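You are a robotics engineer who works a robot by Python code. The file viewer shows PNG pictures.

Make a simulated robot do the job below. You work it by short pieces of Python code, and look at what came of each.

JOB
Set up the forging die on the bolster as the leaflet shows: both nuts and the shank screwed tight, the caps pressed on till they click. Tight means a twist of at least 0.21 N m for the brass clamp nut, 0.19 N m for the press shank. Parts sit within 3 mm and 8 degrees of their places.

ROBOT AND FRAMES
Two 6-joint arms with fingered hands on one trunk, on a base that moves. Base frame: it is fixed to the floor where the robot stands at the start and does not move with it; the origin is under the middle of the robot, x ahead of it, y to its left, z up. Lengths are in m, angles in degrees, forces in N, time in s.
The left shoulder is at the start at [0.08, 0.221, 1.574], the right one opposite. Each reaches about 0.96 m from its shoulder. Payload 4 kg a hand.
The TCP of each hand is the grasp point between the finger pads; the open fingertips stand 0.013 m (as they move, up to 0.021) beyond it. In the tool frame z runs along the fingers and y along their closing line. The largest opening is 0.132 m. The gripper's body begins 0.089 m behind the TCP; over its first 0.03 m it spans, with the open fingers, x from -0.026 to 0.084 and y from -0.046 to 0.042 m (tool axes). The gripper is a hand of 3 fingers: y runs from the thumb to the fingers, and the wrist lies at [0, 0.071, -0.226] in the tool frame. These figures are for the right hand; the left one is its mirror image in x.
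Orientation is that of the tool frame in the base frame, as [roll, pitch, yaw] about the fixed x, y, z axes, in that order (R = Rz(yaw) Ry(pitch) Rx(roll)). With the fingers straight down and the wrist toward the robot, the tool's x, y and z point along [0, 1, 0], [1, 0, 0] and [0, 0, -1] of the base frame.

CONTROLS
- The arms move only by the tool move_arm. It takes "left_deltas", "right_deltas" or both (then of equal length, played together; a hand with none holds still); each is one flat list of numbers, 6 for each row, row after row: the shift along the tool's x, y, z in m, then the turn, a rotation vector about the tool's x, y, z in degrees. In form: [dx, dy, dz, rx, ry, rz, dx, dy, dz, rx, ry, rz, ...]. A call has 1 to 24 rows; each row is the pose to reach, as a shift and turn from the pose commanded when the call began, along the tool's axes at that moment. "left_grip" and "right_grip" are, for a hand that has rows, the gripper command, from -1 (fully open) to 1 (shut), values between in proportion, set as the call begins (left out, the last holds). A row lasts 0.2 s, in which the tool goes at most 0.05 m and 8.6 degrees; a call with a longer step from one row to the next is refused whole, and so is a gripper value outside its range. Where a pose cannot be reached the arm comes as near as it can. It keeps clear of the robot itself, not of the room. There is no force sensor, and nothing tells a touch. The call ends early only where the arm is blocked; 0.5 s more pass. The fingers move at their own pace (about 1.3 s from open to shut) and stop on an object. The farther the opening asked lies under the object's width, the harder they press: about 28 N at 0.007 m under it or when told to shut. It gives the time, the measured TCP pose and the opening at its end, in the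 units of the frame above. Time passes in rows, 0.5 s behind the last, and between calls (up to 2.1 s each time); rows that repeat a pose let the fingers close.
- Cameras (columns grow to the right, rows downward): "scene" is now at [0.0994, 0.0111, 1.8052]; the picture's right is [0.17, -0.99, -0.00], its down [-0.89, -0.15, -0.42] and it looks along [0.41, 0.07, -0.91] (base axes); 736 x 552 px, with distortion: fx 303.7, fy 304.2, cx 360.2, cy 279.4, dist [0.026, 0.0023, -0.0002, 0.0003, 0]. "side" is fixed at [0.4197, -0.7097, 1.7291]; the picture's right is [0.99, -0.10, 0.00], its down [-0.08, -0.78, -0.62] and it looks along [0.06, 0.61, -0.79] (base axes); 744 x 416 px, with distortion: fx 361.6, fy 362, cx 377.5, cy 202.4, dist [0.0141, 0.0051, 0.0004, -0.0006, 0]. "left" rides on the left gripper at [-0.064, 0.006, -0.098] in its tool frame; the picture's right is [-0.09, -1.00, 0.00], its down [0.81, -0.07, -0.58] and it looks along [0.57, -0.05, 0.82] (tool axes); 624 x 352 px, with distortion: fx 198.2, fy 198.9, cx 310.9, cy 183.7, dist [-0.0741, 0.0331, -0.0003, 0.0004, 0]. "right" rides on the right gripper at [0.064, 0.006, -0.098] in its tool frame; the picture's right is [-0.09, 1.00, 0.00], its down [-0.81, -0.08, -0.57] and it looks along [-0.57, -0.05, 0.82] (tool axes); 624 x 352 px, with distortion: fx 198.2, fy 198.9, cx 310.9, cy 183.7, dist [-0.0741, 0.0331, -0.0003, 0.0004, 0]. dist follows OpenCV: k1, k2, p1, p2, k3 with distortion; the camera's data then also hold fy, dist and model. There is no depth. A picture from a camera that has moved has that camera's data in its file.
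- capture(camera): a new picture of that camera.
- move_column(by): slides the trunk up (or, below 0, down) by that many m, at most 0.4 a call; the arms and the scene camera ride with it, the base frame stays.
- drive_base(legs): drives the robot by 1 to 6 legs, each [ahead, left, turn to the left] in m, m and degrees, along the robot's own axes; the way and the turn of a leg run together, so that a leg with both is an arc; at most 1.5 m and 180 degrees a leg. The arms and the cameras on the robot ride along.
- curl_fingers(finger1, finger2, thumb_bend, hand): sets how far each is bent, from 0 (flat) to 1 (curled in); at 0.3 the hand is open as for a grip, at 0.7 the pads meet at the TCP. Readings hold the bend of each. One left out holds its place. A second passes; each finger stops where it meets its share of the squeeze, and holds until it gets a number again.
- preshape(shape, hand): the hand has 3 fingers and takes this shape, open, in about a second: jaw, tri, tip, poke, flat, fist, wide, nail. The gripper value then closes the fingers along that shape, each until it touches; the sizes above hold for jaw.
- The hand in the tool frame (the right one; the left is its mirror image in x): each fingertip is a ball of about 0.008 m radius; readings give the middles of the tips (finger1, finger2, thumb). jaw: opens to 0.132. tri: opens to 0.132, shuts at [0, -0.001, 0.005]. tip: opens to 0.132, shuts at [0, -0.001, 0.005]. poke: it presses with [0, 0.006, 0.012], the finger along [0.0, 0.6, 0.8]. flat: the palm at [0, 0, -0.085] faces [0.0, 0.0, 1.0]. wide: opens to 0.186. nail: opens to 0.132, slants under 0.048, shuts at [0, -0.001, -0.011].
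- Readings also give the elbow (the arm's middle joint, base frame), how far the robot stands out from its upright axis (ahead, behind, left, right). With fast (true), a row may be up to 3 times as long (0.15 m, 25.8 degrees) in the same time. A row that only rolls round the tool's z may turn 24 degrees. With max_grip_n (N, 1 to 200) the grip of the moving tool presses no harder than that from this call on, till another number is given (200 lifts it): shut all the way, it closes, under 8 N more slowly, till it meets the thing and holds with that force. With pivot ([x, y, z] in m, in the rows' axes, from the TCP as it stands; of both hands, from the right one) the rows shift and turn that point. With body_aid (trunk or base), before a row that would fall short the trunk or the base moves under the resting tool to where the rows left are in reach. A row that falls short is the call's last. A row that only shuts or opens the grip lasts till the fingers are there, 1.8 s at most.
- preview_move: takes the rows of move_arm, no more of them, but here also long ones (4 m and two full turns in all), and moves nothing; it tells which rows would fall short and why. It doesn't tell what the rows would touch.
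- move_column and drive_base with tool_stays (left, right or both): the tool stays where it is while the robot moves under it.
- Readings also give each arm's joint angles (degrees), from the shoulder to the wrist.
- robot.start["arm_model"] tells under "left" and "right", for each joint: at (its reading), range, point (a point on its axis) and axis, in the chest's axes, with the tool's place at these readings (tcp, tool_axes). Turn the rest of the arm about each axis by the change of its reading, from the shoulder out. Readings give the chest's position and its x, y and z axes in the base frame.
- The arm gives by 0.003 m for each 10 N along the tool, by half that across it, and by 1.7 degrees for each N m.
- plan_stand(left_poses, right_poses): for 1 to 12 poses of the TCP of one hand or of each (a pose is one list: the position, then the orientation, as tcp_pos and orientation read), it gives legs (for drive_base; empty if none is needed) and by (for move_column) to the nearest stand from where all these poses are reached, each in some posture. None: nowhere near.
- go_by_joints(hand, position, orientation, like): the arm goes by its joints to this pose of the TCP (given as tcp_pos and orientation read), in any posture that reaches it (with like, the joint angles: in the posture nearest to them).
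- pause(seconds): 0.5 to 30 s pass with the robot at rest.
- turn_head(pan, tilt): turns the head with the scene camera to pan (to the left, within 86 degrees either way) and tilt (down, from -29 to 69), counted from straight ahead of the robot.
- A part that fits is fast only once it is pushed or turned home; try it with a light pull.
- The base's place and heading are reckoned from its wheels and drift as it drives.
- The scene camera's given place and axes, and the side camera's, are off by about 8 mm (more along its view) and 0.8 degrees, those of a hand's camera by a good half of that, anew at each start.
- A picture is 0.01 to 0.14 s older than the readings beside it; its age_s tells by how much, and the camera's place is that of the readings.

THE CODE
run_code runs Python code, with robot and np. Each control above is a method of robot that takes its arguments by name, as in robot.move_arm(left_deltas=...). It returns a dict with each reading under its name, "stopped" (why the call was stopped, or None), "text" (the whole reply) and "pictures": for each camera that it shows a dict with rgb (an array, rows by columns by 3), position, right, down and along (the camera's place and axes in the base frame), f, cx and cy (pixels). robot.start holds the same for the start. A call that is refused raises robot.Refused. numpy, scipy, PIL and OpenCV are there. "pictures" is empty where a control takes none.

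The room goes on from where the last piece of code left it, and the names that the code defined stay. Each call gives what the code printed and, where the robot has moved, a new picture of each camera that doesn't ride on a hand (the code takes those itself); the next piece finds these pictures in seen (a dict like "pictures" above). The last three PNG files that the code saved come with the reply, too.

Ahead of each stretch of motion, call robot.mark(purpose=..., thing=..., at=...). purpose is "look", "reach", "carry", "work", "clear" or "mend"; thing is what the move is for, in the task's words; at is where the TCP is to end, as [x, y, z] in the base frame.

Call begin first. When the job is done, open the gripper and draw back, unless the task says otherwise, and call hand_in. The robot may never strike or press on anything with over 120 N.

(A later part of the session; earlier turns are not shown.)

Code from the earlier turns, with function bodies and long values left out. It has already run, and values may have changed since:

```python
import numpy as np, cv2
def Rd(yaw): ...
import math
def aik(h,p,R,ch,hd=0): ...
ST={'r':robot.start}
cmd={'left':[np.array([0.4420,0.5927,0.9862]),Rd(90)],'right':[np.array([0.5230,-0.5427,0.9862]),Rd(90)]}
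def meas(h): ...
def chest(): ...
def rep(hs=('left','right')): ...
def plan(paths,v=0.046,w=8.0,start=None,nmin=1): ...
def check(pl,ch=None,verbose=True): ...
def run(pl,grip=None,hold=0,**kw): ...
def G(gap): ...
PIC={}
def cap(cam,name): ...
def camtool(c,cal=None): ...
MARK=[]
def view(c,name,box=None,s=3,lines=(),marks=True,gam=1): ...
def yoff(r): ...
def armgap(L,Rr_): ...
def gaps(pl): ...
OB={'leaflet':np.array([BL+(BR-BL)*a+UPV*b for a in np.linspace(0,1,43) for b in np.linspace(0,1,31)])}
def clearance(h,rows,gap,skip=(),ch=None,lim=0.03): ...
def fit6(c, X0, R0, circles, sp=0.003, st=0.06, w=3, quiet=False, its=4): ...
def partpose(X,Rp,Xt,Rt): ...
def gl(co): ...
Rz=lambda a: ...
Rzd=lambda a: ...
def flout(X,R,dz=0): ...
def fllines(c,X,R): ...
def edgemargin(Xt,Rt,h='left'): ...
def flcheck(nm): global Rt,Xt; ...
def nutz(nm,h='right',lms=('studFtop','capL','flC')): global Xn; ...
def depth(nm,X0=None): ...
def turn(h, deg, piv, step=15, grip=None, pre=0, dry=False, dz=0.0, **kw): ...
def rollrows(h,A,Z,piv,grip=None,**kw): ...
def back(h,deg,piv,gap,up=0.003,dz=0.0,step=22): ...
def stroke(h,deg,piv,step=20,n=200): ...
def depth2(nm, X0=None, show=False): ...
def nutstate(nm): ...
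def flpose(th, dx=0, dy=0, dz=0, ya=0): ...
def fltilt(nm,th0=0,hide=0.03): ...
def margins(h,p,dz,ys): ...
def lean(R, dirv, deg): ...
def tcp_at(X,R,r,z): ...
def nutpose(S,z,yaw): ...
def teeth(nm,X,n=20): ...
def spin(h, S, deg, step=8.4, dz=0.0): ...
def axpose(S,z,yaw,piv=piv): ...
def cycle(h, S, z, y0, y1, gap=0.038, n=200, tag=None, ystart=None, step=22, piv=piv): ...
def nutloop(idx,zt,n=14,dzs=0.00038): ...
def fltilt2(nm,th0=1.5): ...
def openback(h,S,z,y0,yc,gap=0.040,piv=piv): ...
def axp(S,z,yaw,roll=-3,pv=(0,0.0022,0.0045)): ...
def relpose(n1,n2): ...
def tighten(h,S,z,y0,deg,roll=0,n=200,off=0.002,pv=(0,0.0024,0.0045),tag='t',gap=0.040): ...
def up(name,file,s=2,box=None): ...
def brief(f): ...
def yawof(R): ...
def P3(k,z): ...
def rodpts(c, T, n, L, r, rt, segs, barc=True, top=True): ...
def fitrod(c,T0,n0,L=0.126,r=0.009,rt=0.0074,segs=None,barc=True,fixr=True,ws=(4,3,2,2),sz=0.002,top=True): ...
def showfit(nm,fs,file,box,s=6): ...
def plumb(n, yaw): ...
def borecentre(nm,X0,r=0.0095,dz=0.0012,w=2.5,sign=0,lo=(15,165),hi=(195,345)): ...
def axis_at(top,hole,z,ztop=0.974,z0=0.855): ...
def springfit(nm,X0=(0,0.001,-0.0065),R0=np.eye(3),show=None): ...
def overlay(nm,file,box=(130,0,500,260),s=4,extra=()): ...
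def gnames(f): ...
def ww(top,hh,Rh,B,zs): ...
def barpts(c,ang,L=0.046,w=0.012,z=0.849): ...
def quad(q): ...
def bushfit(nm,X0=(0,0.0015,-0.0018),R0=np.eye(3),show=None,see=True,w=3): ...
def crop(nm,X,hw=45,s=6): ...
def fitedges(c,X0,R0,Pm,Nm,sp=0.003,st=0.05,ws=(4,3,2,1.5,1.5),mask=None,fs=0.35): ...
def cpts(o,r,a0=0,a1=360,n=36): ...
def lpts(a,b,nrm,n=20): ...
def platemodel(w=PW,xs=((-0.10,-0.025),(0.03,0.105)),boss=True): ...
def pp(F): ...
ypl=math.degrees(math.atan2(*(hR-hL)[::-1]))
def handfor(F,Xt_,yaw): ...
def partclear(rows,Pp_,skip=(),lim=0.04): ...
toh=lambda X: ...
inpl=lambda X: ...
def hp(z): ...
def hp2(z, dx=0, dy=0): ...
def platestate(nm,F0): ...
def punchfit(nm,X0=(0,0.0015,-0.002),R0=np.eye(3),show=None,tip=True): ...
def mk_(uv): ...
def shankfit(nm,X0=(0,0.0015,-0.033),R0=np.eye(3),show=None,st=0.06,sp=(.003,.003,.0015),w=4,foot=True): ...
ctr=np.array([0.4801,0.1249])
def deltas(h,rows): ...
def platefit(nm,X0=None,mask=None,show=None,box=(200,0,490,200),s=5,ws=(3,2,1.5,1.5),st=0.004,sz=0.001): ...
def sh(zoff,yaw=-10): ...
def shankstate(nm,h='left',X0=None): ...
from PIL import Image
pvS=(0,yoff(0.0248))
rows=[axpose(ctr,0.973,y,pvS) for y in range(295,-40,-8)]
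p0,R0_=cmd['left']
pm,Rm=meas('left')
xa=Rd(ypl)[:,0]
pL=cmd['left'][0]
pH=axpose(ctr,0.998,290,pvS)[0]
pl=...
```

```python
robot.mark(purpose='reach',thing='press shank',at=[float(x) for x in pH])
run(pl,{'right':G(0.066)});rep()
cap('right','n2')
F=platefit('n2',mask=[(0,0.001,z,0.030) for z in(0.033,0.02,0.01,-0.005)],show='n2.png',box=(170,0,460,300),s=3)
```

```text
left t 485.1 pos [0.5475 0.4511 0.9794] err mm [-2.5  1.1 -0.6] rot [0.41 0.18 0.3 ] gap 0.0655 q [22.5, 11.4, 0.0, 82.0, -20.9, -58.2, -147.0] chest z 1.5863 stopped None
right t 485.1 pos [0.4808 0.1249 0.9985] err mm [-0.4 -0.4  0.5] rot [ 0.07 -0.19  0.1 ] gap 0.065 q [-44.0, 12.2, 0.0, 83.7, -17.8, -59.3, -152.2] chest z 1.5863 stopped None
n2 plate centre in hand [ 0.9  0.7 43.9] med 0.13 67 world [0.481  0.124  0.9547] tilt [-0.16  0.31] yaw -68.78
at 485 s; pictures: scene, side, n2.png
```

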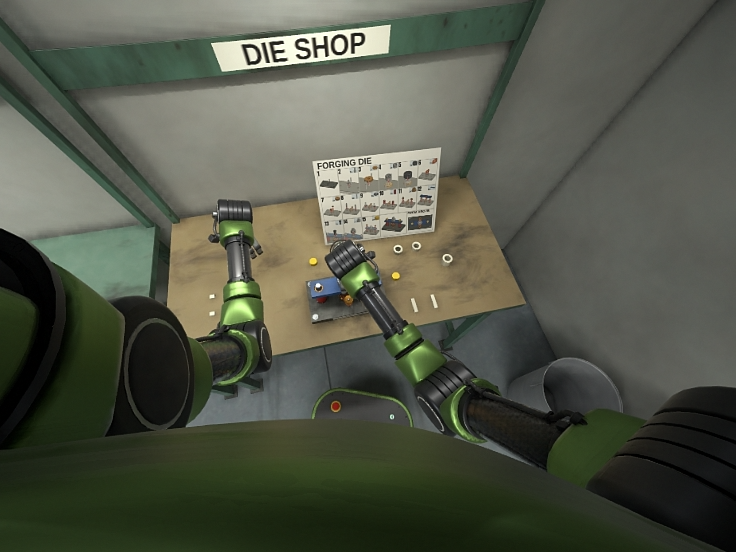

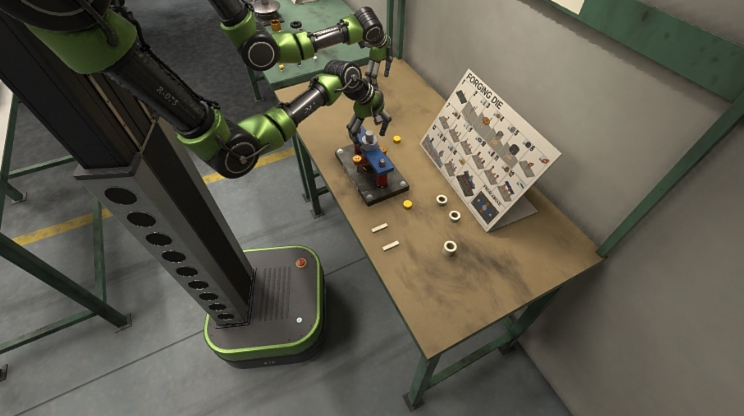

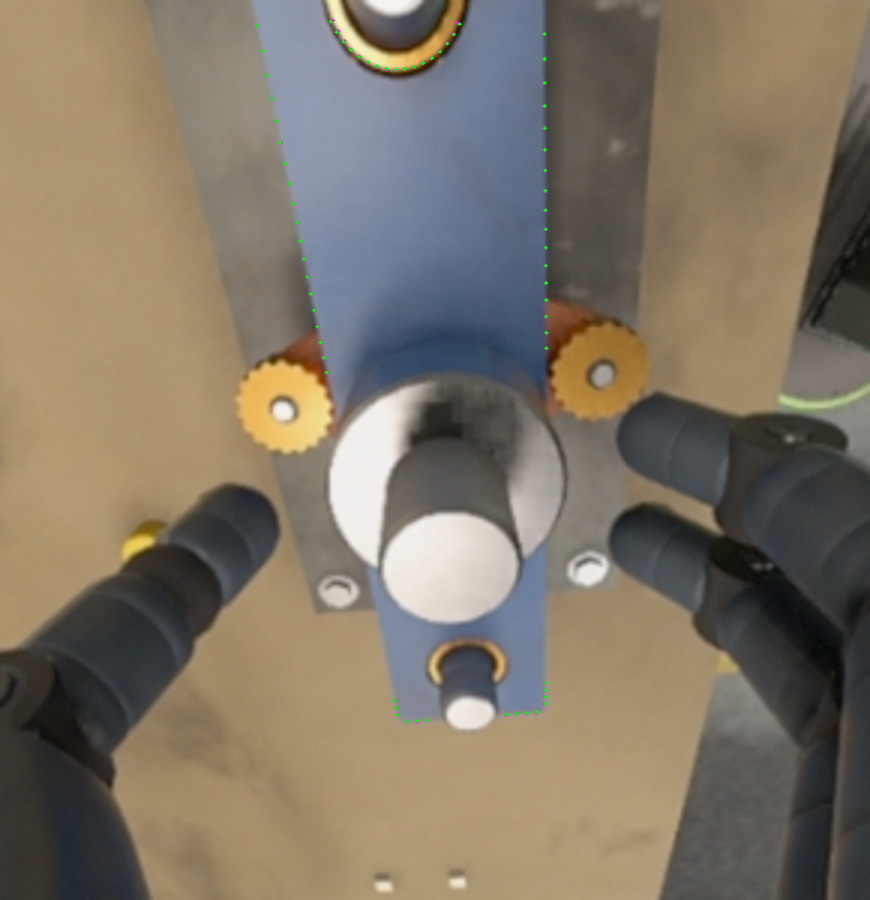

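```python
def shankR(nm,z0,show=None,xy=(0,0.001)):
    ct=camtool(PIC[nm]);MARK.clear()
    cs=[(np.zeros(3),0.0113,[(-180,179)]),(np.array([0,0,0.0268]),0.0239,[(130,235),(305,50)])]
    X,R=fit6(ct,np.array([xy[0],xy[1],z0]),np.eye(3),cs,sp=[.003,.003,.004],st=0.006,w=4,its=6,quiet=True)
    B=X+R@[0,0,0.0512];print(nm,'top',(X*1e3).round(1),'foot',(B*1e3).round(1),'tilt',np.degrees(R[:2,2]).round(1))
    if show: view(ct,show,box=(245,95,385,255),s=6,gam=0.9)
    MARK.clear();return dict(T=X,B=B,n=R[:,2],R=R)
s2=shankR('n2',-0.017,'n2s.png');print((F['X']-s2['B'])*1e3)
SS=np.array([0.4806,0.1244])
for z in (0.976,0.973):
    rows=[axpose(SS,z+0.01,293,pvS),axpose(SS,z,295,pvS)]+[axpose(SS,z,y,pvS) for y in np.linspace(295,-35,18)[1:]]
    print(robot.preview_move(right_deltas=deltas('right',rows))['text'][:600])
```

```text
n2 top [ -0.3   0.7 -15.3] foot [-0.6  0.6 35.9] tilt [-0.4 -0. ]
[1.5614 0.0749 8.0454]
every row is in reach
right fingertips at the last pose, as now bent (base frame): [[0.468, 0.085, 0.971], [0.449, 0.099, 0.971], [0.506, 0.16, 0.972]]
every row is in reach
right fingertips at the last pose, as now bent (base frame): [[0.468, 0.085, 0.968], [0.449, 0.099, 0.968], [0.506, 0.16, 0.969]]
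at 485 s; pictures: scene, side, n2s.png
```

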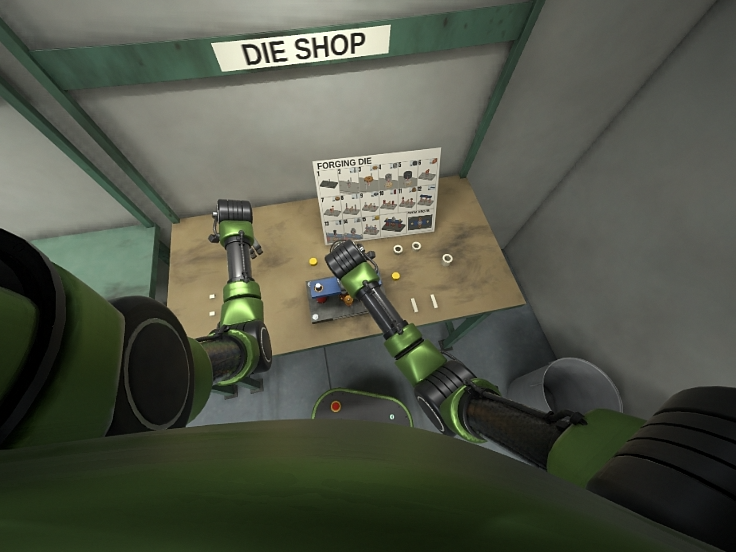

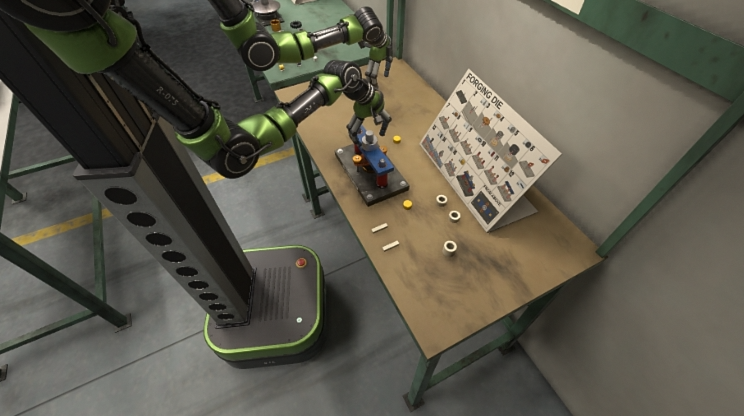

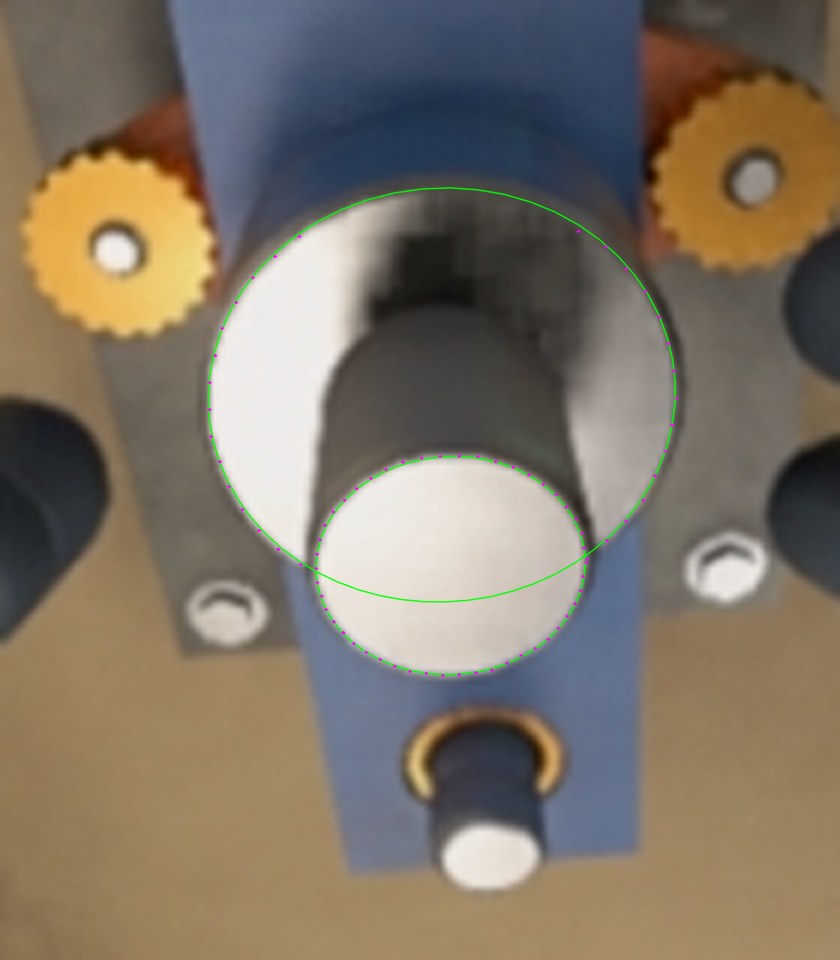

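```python
SS=np.array([0.4805,0.1246])
robot.mark(purpose='reach',thing='press shank',at=[0.4815,0.125,0.976])
run({'right':[axpose(SS,0.987,292,pvS),axpose(SS,0.976,293,pvS)]});rep('right')
cap('right','n3a')
F=platefit('n3a',mask=[(0,0.001,z,0.030) for z in(0.012,0.0,-0.01,-0.025)]);s3=shankR('n3a',F['X'][2]-0.061)
```

```text
right t 486.0 pos [0.4812 0.1247 0.9773] err mm [-0.4 -0.4  1.3] rot [0.18 0.08 0.  ] gap 0.065 q [-43.4, 12.2, 0.0, 80.1, -15.7, -54.9, -155.0] chest z 1.5864 stopped None
n3a plate centre in hand [ 0.7  1.5 23.3] med 0.15 46 world [0.4803 0.1241 0.9538] tilt [-0.05  0.03] yaw -68.75
n3a top [ -0.9   1.5 -36.4] foot [-1.1  1.4 14.8] tilt [-0.2 -0. ]
at 486 s; pictures: scene, side
```

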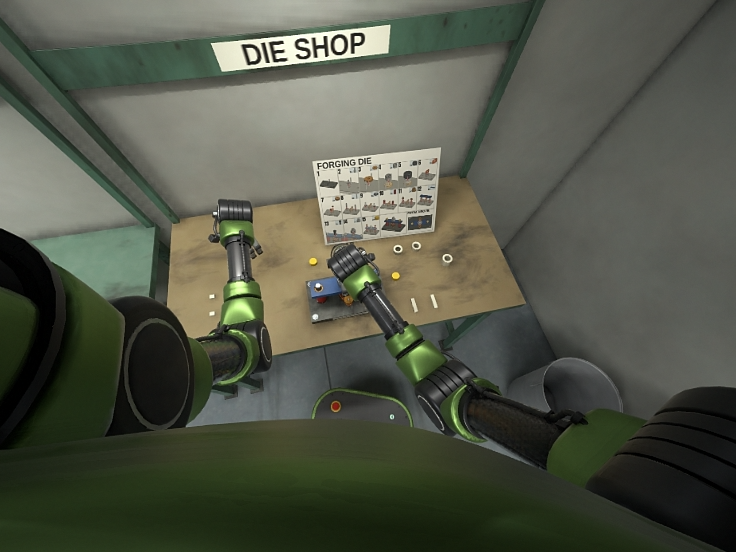

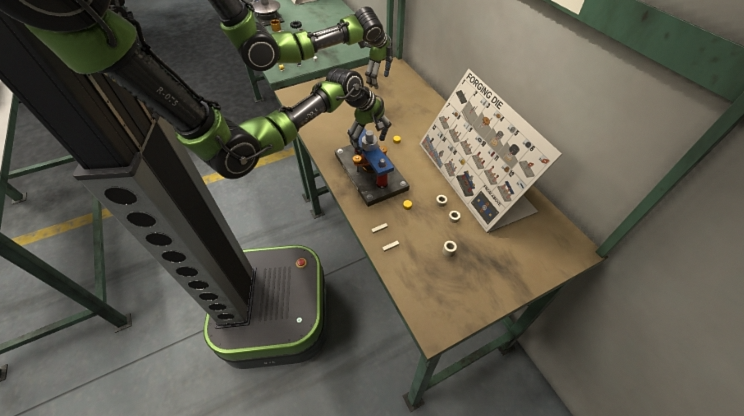

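```python
robot.mark(purpose='work',thing='press shank',at=[0.4805,0.1246,0.974])
def strokeS(h,deg,dz,n=12,step=18):
    k=math.ceil((deg-8)/step);wt=np.ones(k);wt[-1]=.6;A=[0,8]+list(8+np.cumsum(wt)/wt.sum()*(deg-8));Z=[0]+[dz]*(len(A)-1)
    r=rollrows(h,A,Z,pvS,1.0,max_grip_n=n);rep(h);print(r[h+'_fingertips']);return r
r=strokeS('right',326,0.002)
cap('right','n3b')
F=platefit('n3b',mask=[(0,0.001,z,0.030) for z in(0.012,0.0,-0.01,-0.025)]);s3=shankR('n3b',F['X'][2]-0.059,'n3bs.png');print((F['X']-s3['B'])*1e3)
view(camtool(PIC['n3b']),'n3b.png',s=2)
```

```text
right t 491.6 pos [0.481  0.1247 0.9748] err mm [-0.1 -0.9  0.8] rot [0.14 0.03 0.3 ] gap 0.0418 q [-38.3, 12.2, 0.0, 79.8, 15.1, -54.3, 156.4] chest z 1.5863 stopped None
[[0.012, 0.0274, 0.0052], [-0.0114, 0.0278, 0.005], [0.0002, -0.0293, 0.0045]]
n3b plate centre in hand [-0.7  1.3 21. ] med 0.11 58 world [0.479  0.1247 0.9539] tilt [ 0.06 -0.22] yaw -68.36
n3b top [ -0.6   0.9 -36.8] foot [-0.7  0.9 14.4] tilt [-0.1 -0. ]
[0.0486 0.4292 6.5665]
at 492 s; pictures: scene, side, n3bs.png, n3b.png
```

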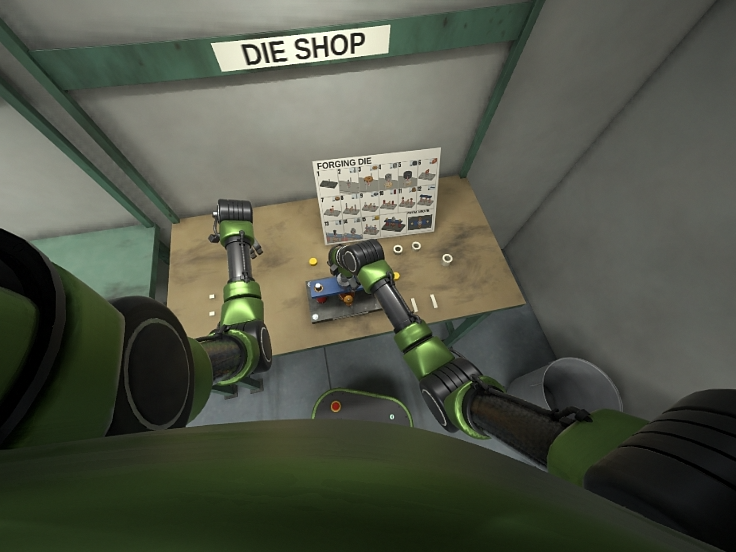

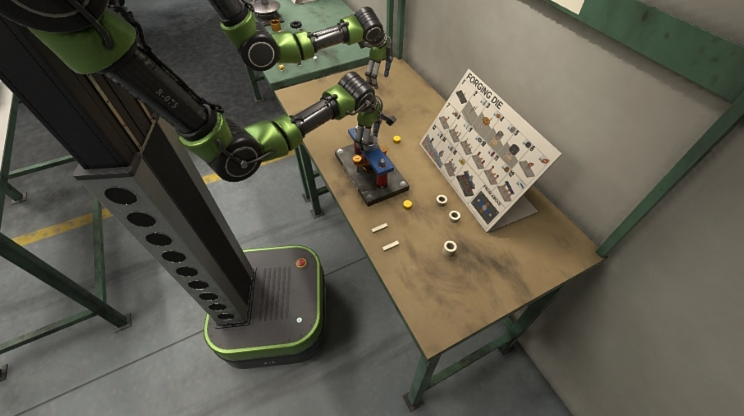

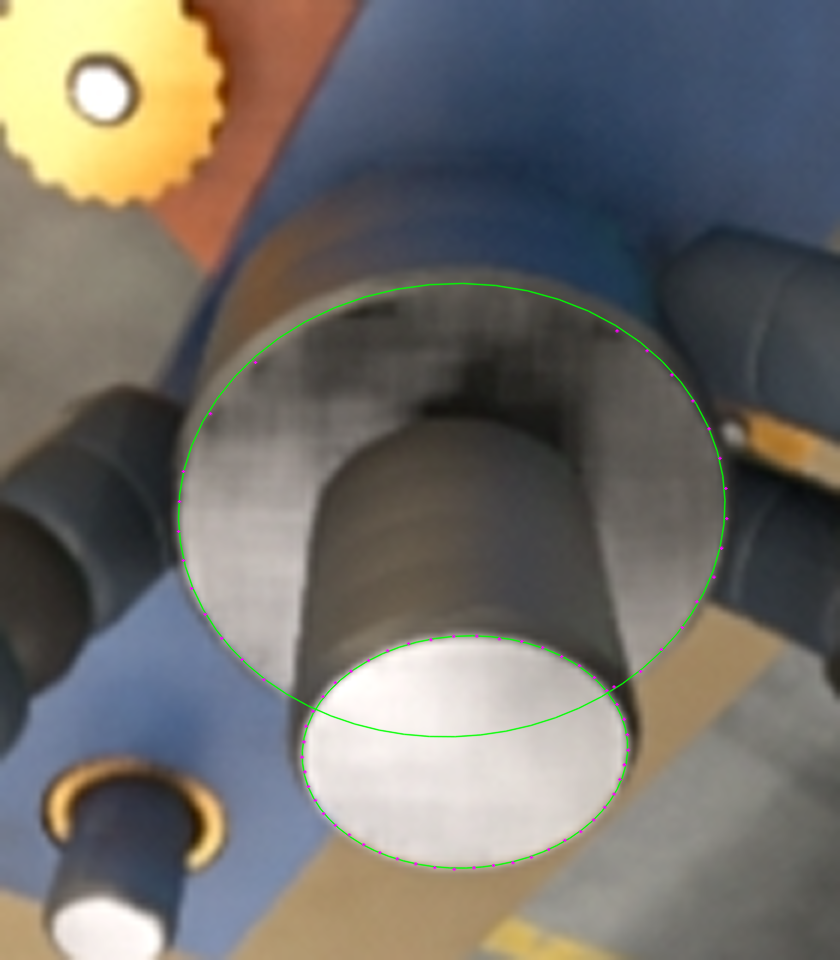

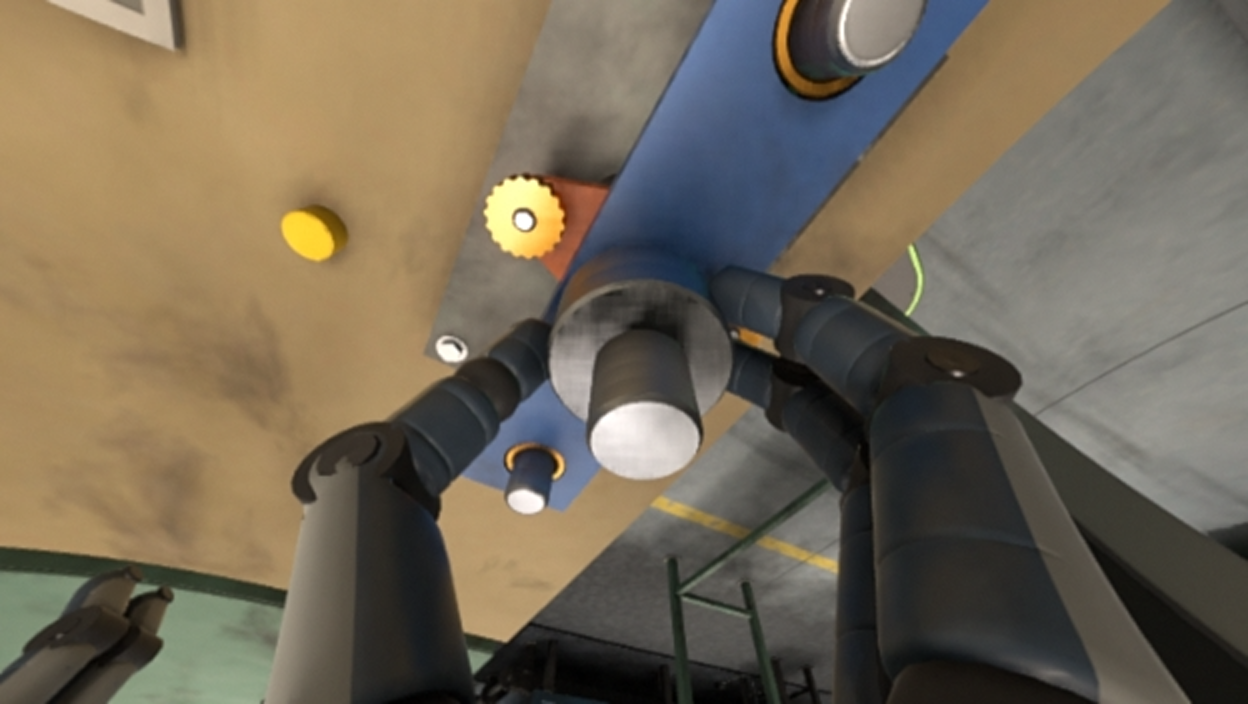

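```python
def cycS(tag,z=0.974,dz=0.002,y0=293,deg=326,yc=-33,n=12):
    openback('right',SS,z,y0,yc,gap=0.056,piv=pvS)
    if ST['r']['stopped']: return
    cap('right',tag+'a');F=platefit(tag+'a',mask=[(0,0.001,z_,0.030) for z_ in(0.012,0.0,-0.01,-0.025)]);s=shankR(tag+'a',F['X'][2]-0.056);print('foot above plate',((F['X']-s['B'])*1e3).round(1))
    r=strokeS('right',deg,dz,n)
    cap('right',tag+'b');F=platefit(tag+'b',mask=[(0,0.001,z_,0.030) for z_ in(0.012,0.0,-0.01,-0.025)]);s=shankR(tag+'b',F['X'][2]-0.055,tag+'bs.png');print('foot above plate',((F['X']-s['B'])*1e3).round(1))
cycS('n4')
```

```text
right t 496.2 pos [0.483  0.1261 0.9741] err mm [1.4 1.  0.1] rot [-0.07 -0.35  0.4 ] gap 0.0552 q [-43.4, 12.3, 0.0, 79.6, -15.9, -54.3, -155.0] chest z 1.5864 stopped None
n4a plate centre in hand [ 0.2  2.2 20.8] med 0.16 45 world [0.4809 0.1246 0.9542] tilt [-0.04 -0.05] yaw -68.67
n4a top [ -1.1   2.  -37. ] foot [-1.4  2.1 14.2] tilt [-0.3  0.1]
foot above plate [1.6 0.2 6.6]
right t 501.6 pos [0.4828 0.1263 0.9722] err mm [1.7 0.7 0.2] rot [0.28 0.06 0.2 ] gap 0.0425 q [-38.3, 12.2, 0.0, 79.4, 15.1, -53.8, 156.3] chest z 1.5862 stopped None
[[0.012, 0.0283, 0.0053], [-0.0117, 0.0289, 0.0055], [-0.0003, -0.0291, 0.004]]
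n4b plate centre in hand [-1.4  1.5 18.4] med 0.24 64 world [0.4805 0.1254 0.9544] tilt [ 0.01 -0.43] yaw -68.23
n4b top [ -1.1   1.  -37.3] foot [-1.3  1.  13.9] tilt [-0.2 -0. ]
foot above plate [-0.1  0.5  4.5]
at 502 s; pictures: scene, side, n4bs.png
```

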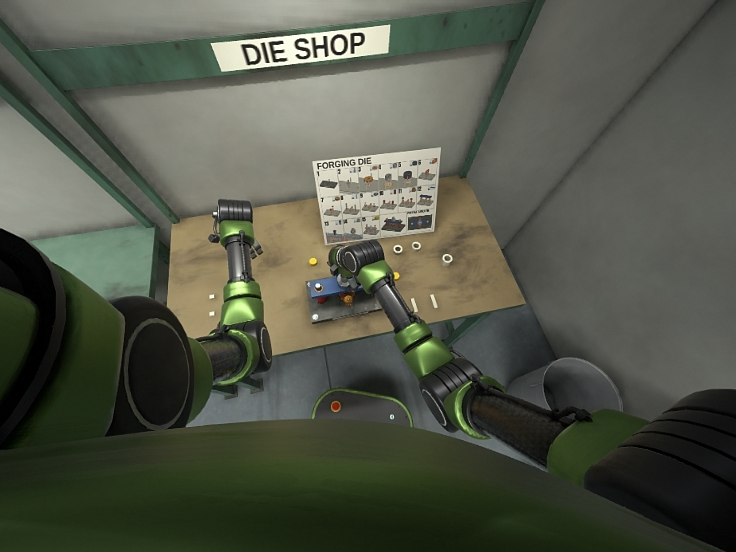

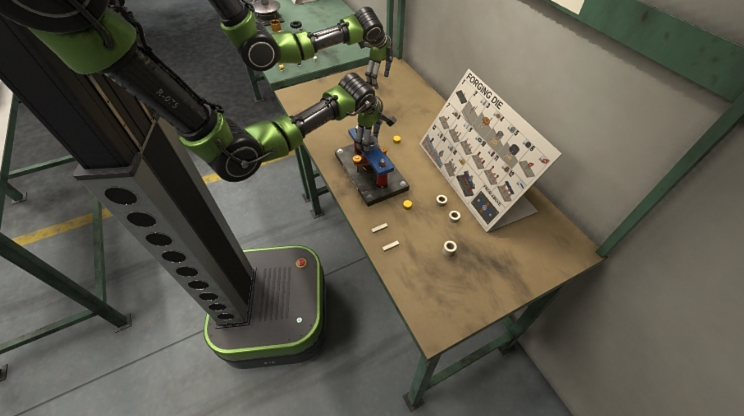

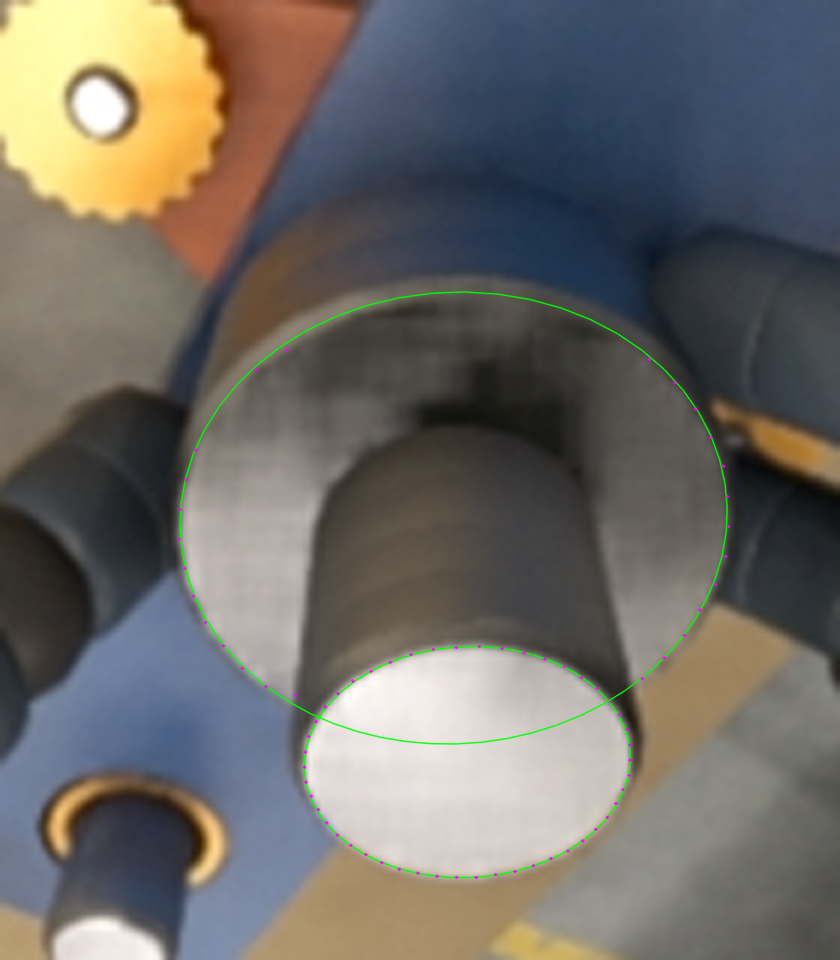

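```python
SS=np.array([0.4801,0.1244])
cycS('n5',z=0.973)
```

```text
right t 506.2 pos [0.4821 0.1243 0.9718] err mm [ 0.9 -0.6 -1.2] rot [0.09 0.04 0.3 ] gap 0.0556 q [-43.4, 12.3, 0.0, 79.4, -15.7, -54.3, -155.1] chest z 1.585 stopped None
n5a plate centre in hand [-0.   1.5 19.4] med 0.13 45 world [0.4809 0.1245 0.9533] tilt [-0.03  0.06] yaw -68.64
n5a top [ -1.3   1.5 -36.6] foot [-1.5  1.4 14.6] tilt [-0.3 -0.1]
foot above plate [1.5 0.1 4.8]
right t 511.2 pos [0.4809 0.1247 0.9708] err mm [ 0.2 -0.7 -0.2] rot [0.16 0.25 0.4 ] gap 0.0413 q [-38.2, 12.4, 0.0, 79.0, 15.3, -53.9, 156.0] chest z 1.5849 stopped None
[[0.0105, 0.0269, 0.0043], [-0.012, 0.0292, 0.0053], [-0.0003, -0.0306, 0.0041]]
n5b plate centre in hand [-1.4  1.3 17.1] med 0.22 69 world [0.4796 0.1244 0.9537] tilt [ 0.01 -0.42] yaw -68.24
n5b top [ -1.2   1.1 -36.7] foot [-1.2  1.  14.5] tilt [-0.1 -0.1]
foot above plate [-0.1  0.4  2.6]
at 511 s; pictures: scene, side, n5bs.png
```

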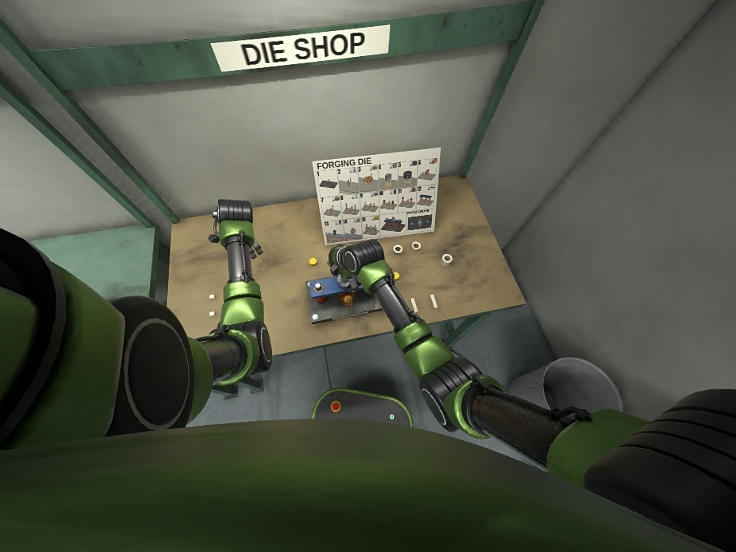

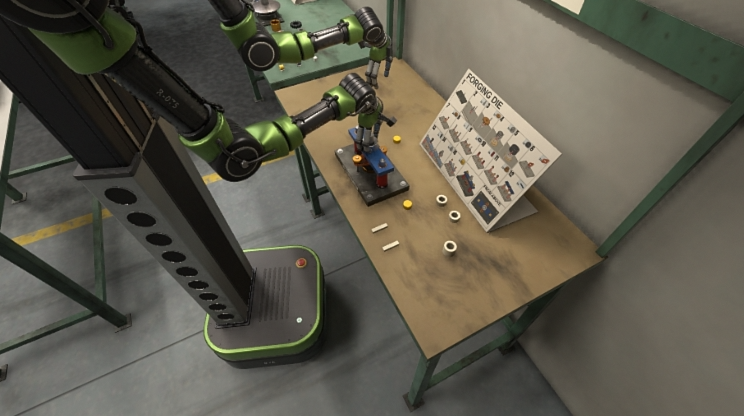

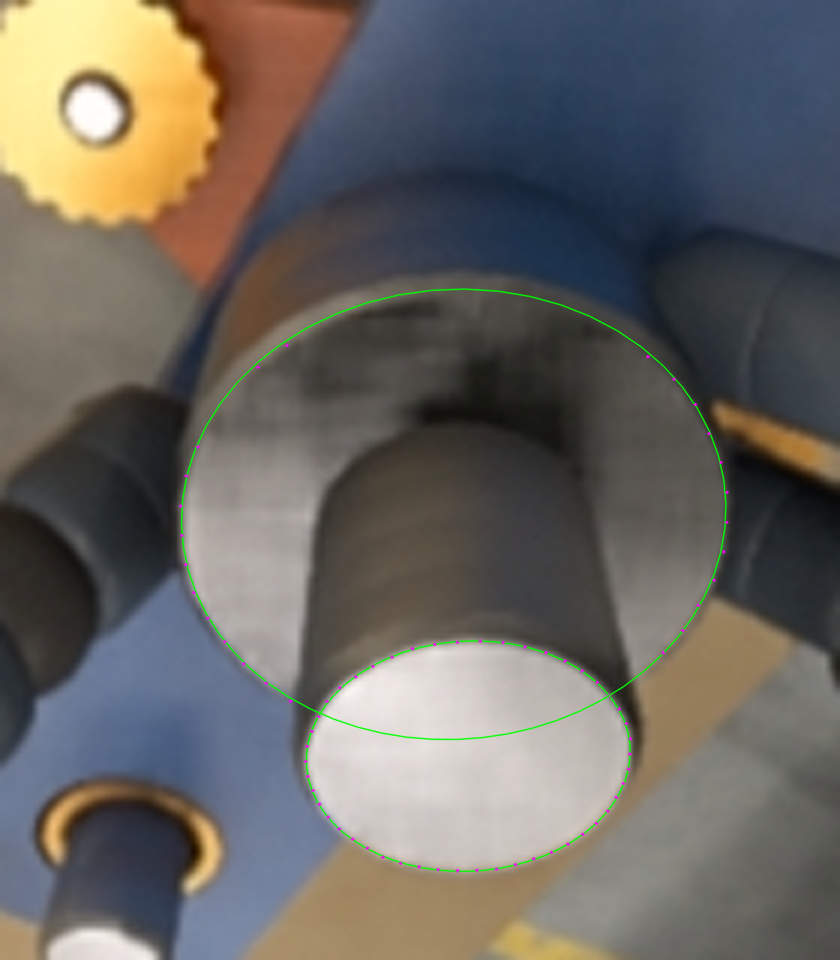

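```python
cycS('n6',z=0.973)
```

```text
right t 515.8 pos [0.4818 0.1232 0.9734] err mm [ 0.6 -1.7  0.4] rot [ 0.21 -0.24  0.3 ] gap 0.0558 q [-43.4, 12.0, 0.0, 79.7, -15.9, -54.1, -154.9] chest z 1.585 stopped None
n6a plate centre in hand [-0.1  0.8 19.7] med 0.13 48 world [0.4814 0.1236 0.9536] tilt [-0.04  0.04] yaw -68.79
n6a top [ -0.9   0.6 -34.6] foot [-1.2  0.7 16.6] tilt [-0.3  0.1]
foot above plate [1.1 0.1 3.1]
right t 520.8 pos [0.4822 0.1254 0.9718] err mm [1.5 0.  0.8] rot [0.05 0.08 0.1 ] gap 0.0413 q [-38.2, 12.3, 0.0, 79.2, 15.1, -53.8, 156.4] chest z 1.585 stopped None
[[0.0129, 0.0283, 0.0054], [-0.0123, 0.0289, 0.0049], [0.0001, -0.0294, 0.0047]]
n6b plate centre in hand [-0.1  1.5 16.8] med 0.17 64 world [0.4812 0.124  0.9558] tilt [ 0.03 -0.54] yaw -68.36
n6b top [ -0.4   0.9 -34.6] foot [-0.5  0.9 16.6] tilt [-0.  -0.1]
foot above plate [0.3 0.6 0.2]
at 521 s; pictures: scene, side, n6bs.png
```

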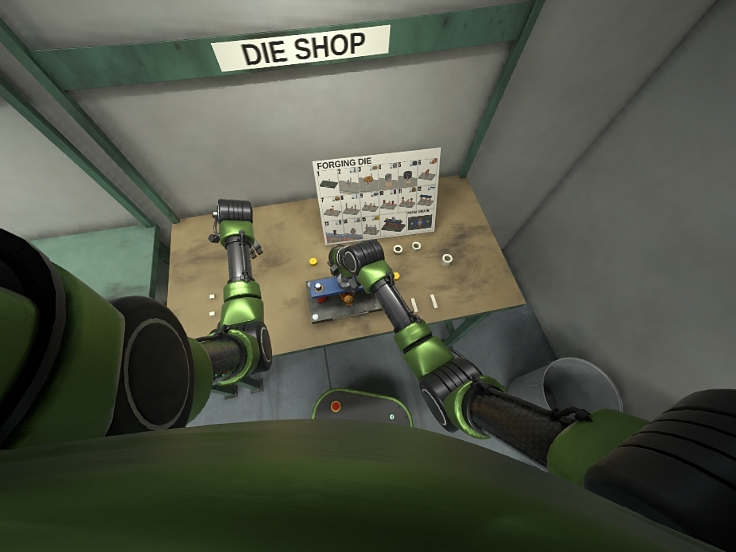

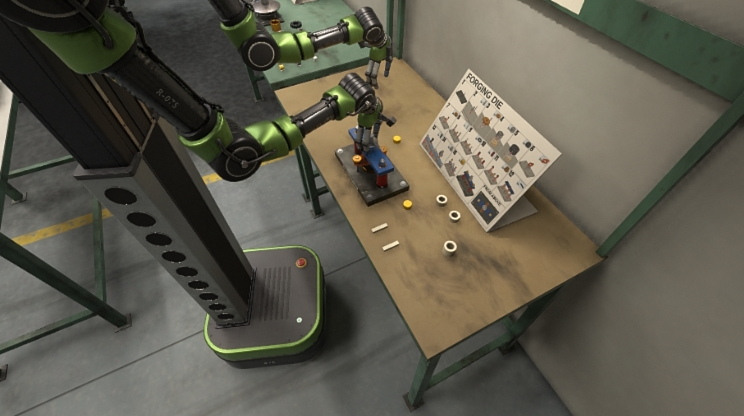

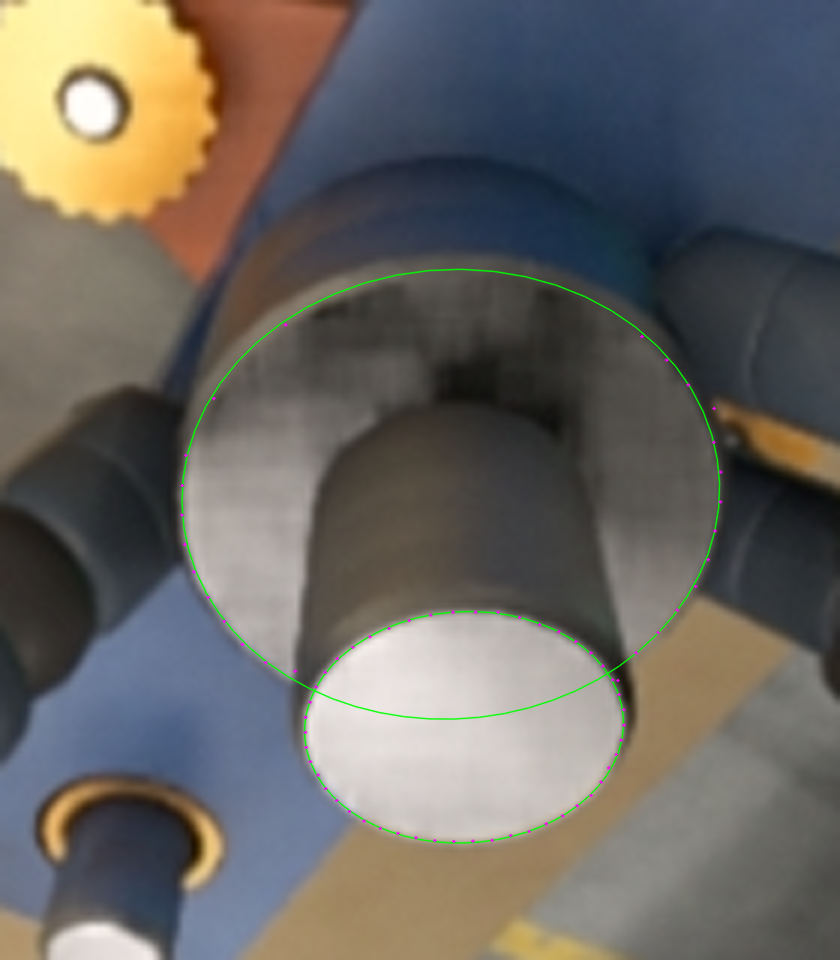

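```python
MS=[(0,0.001,z_,0.030) for z_ in(0.012,0.0,-0.01,-0.025)]
openback('right',SS,0.9725,293,-33,gap=0.056,piv=pvS)
cap('right','n7a');F=platefit('n7a',mask=MS);s=shankR('n7a',F['X'][2]-0.053);print('foot above plate',((F['X']-s['B'])*1e3).round(1))
view(camtool(PIC['n7a']),'n7a.png',box=(220,80,410,250),s=5,gam=0.8)
```

```text
right t 525.4 pos [0.4821 0.1242 0.9742] err mm [ 0.9 -0.7  1.7] rot [ 0.13 -0.05  0.2 ] gap 0.0561 q [-43.3, 12.4, 0.0, 79.2, -15.8, -54.2, -155.0] chest z 1.585 stopped None
n7a plate centre in hand [-0.   2.5 19.8] med 0.1 45 world [0.48   0.1233 0.9543] tilt [-0.02 -0.03] yaw -68.91
n7a top [ -0.8   2.5 -32.9] foot [-1.1  2.5 18.3] tilt [-0.3  0. ]
foot above plate [1.  0.  1.5]
at 525 s; pictures: scene, side, n7a.png
```

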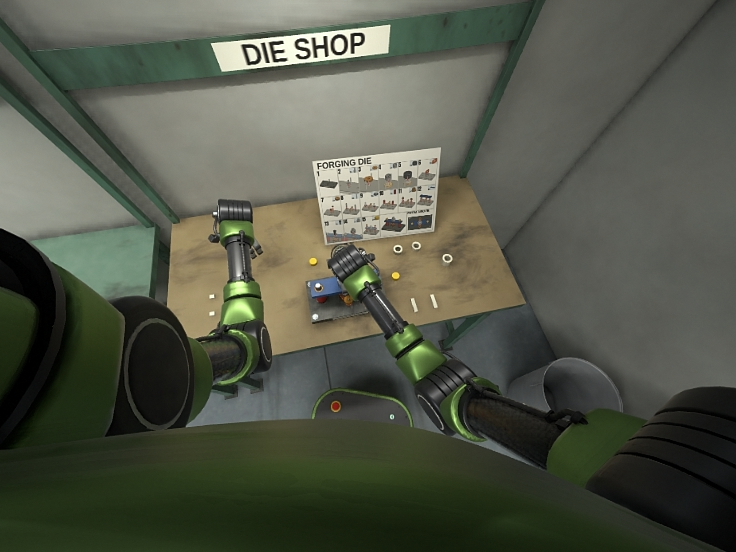

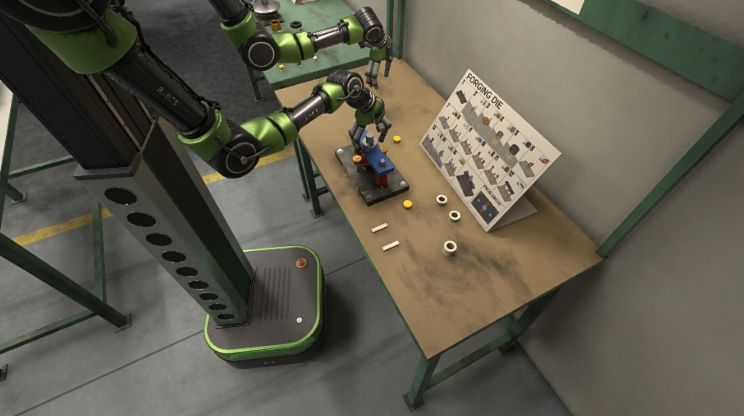

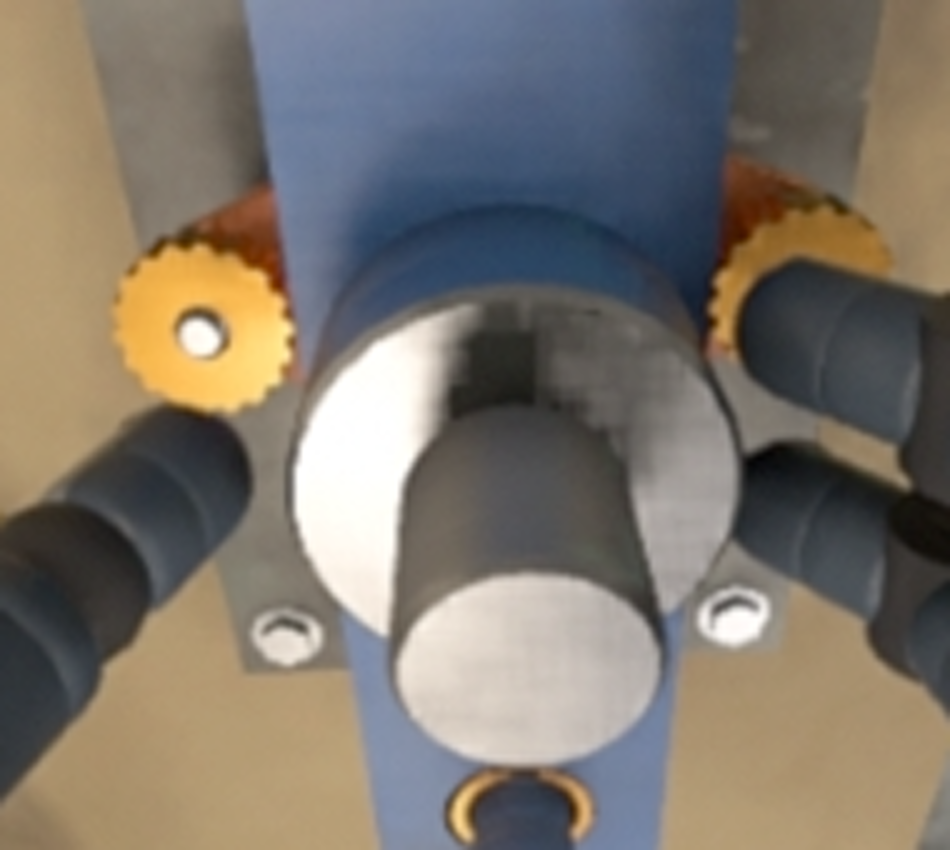

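```python
r=strokeS('right',130,0.0008,n=18,step=16)
cap('right','n7b');F=platefit('n7b',mask=MS);s=shankR('n7b',F['X'][2]-0.052);print('foot above plate',((F['X']-s['B'])*1e3).round(1))
```

```text
right t 528.8 pos [0.489  0.1206 0.9718] err mm [ 9.2 -2.7  0.1] rot [-0.11 -0.7   0.5 ] gap 0.0358 q [-44.2, 38.2, 0.0, 38.9, -20.5, -111.6, -30.5] chest z 1.5845 stopped None
[[0.0125, 0.0282, 0.0053], [-0.0122, 0.0162, 0.0013], [0.0007, -0.0237, 0.0029]]
n7b plate centre in hand [12.4  2.6 19.1] med 0.11 25 world [0.4784 0.1257 0.9532] tilt [-0.01  0.02] yaw -68.59
n7b top [  0.5   2.1 -35.1] foot [ 0.4  2.1 16.1] tilt [-0. -0.]
foot above plate [12.   0.5  3.1]
at 529 s; pictures: scene, side
```

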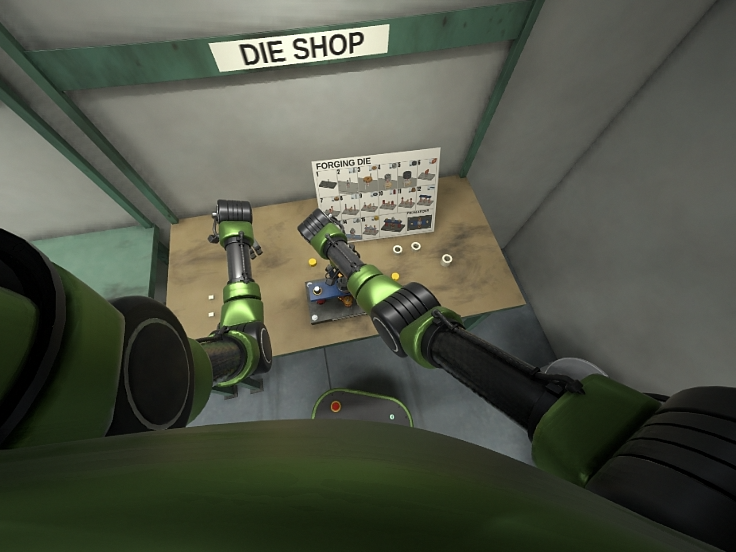

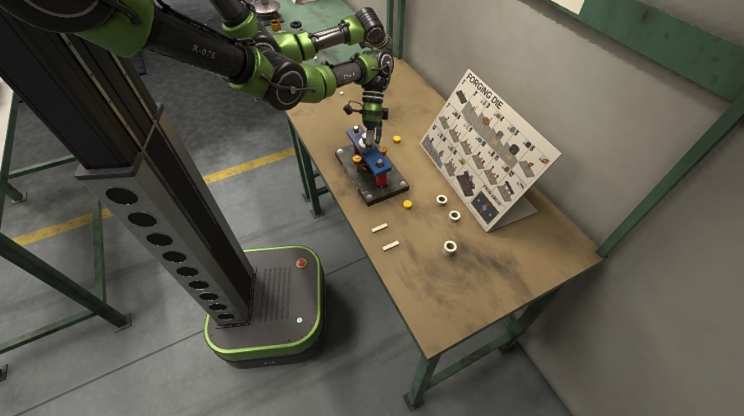

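```python
view(camtool(PIC['n7b']),'n7b.png',s=2)
c=cap('side','n7s');view(c,'n7s.png',box=(320,90,430,210),s=8)
print(ST['r']['text'][:1500])
```

```text
clock: 528.8
left_tcp_pos: [0.5484, 0.4503, 0.9792]
left_orientation: [-179.8, 0.6, -39.8]
left_finger_gap: 0.0655
left_shape: jaw
left_bend: [0.5, 0.5, 0.5]
left_fingertips: [[-0.0118, 0.0413, 0.0048], [0.0122, 0.0399, 0.0051], [0.0013, -0.0426, 0.0043]]
left_joint angles: [22.6, 11.0, 0.0, 82.6, -20.9, -58.4, -147.1]
left_elbow: [0.1838, 0.2611, 1.2261]
right_tcp_pos: [0.489, 0.1206, 0.9718]
right_orientation: [179.9, 0.7, 163.5]
right_finger_gap: 0.0358
right_shape: jaw
right_bend: [0.58, 0.67, 0.59]
right_fingertips: [[0.0125, 0.0282, 0.0053], [-0.0122, 0.0162, 0.0013], [0.0007, -0.0237, 0.0029]]
right_joint angles: [-44.2, 38.2, 0.0, 38.9, -20.5, -111.6, -30.5]
right_elbow: [0.2677, -0.036, 1.3154]
right joints allow a turn about the tool's z of: [200.0, -140.0]
trunk travel left (down, up): [-0.838, 0.002]
robot x, y, heading: [0.0002, 0.0008, -0.0]
stands out: [0.605, 0.29, 0.515, 0.322]
chest position: [0.0089, -0.0004, 1.5845]
chest axes: [[1.0, -0.0006, -0.0059], [0.0006, 1.0, 0.0], [0.0059, 0.0, 1.0]]
head pan, tilt: [9.6, 65.0]
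at 529 s; pictures: n7b.png, n7s.png
```

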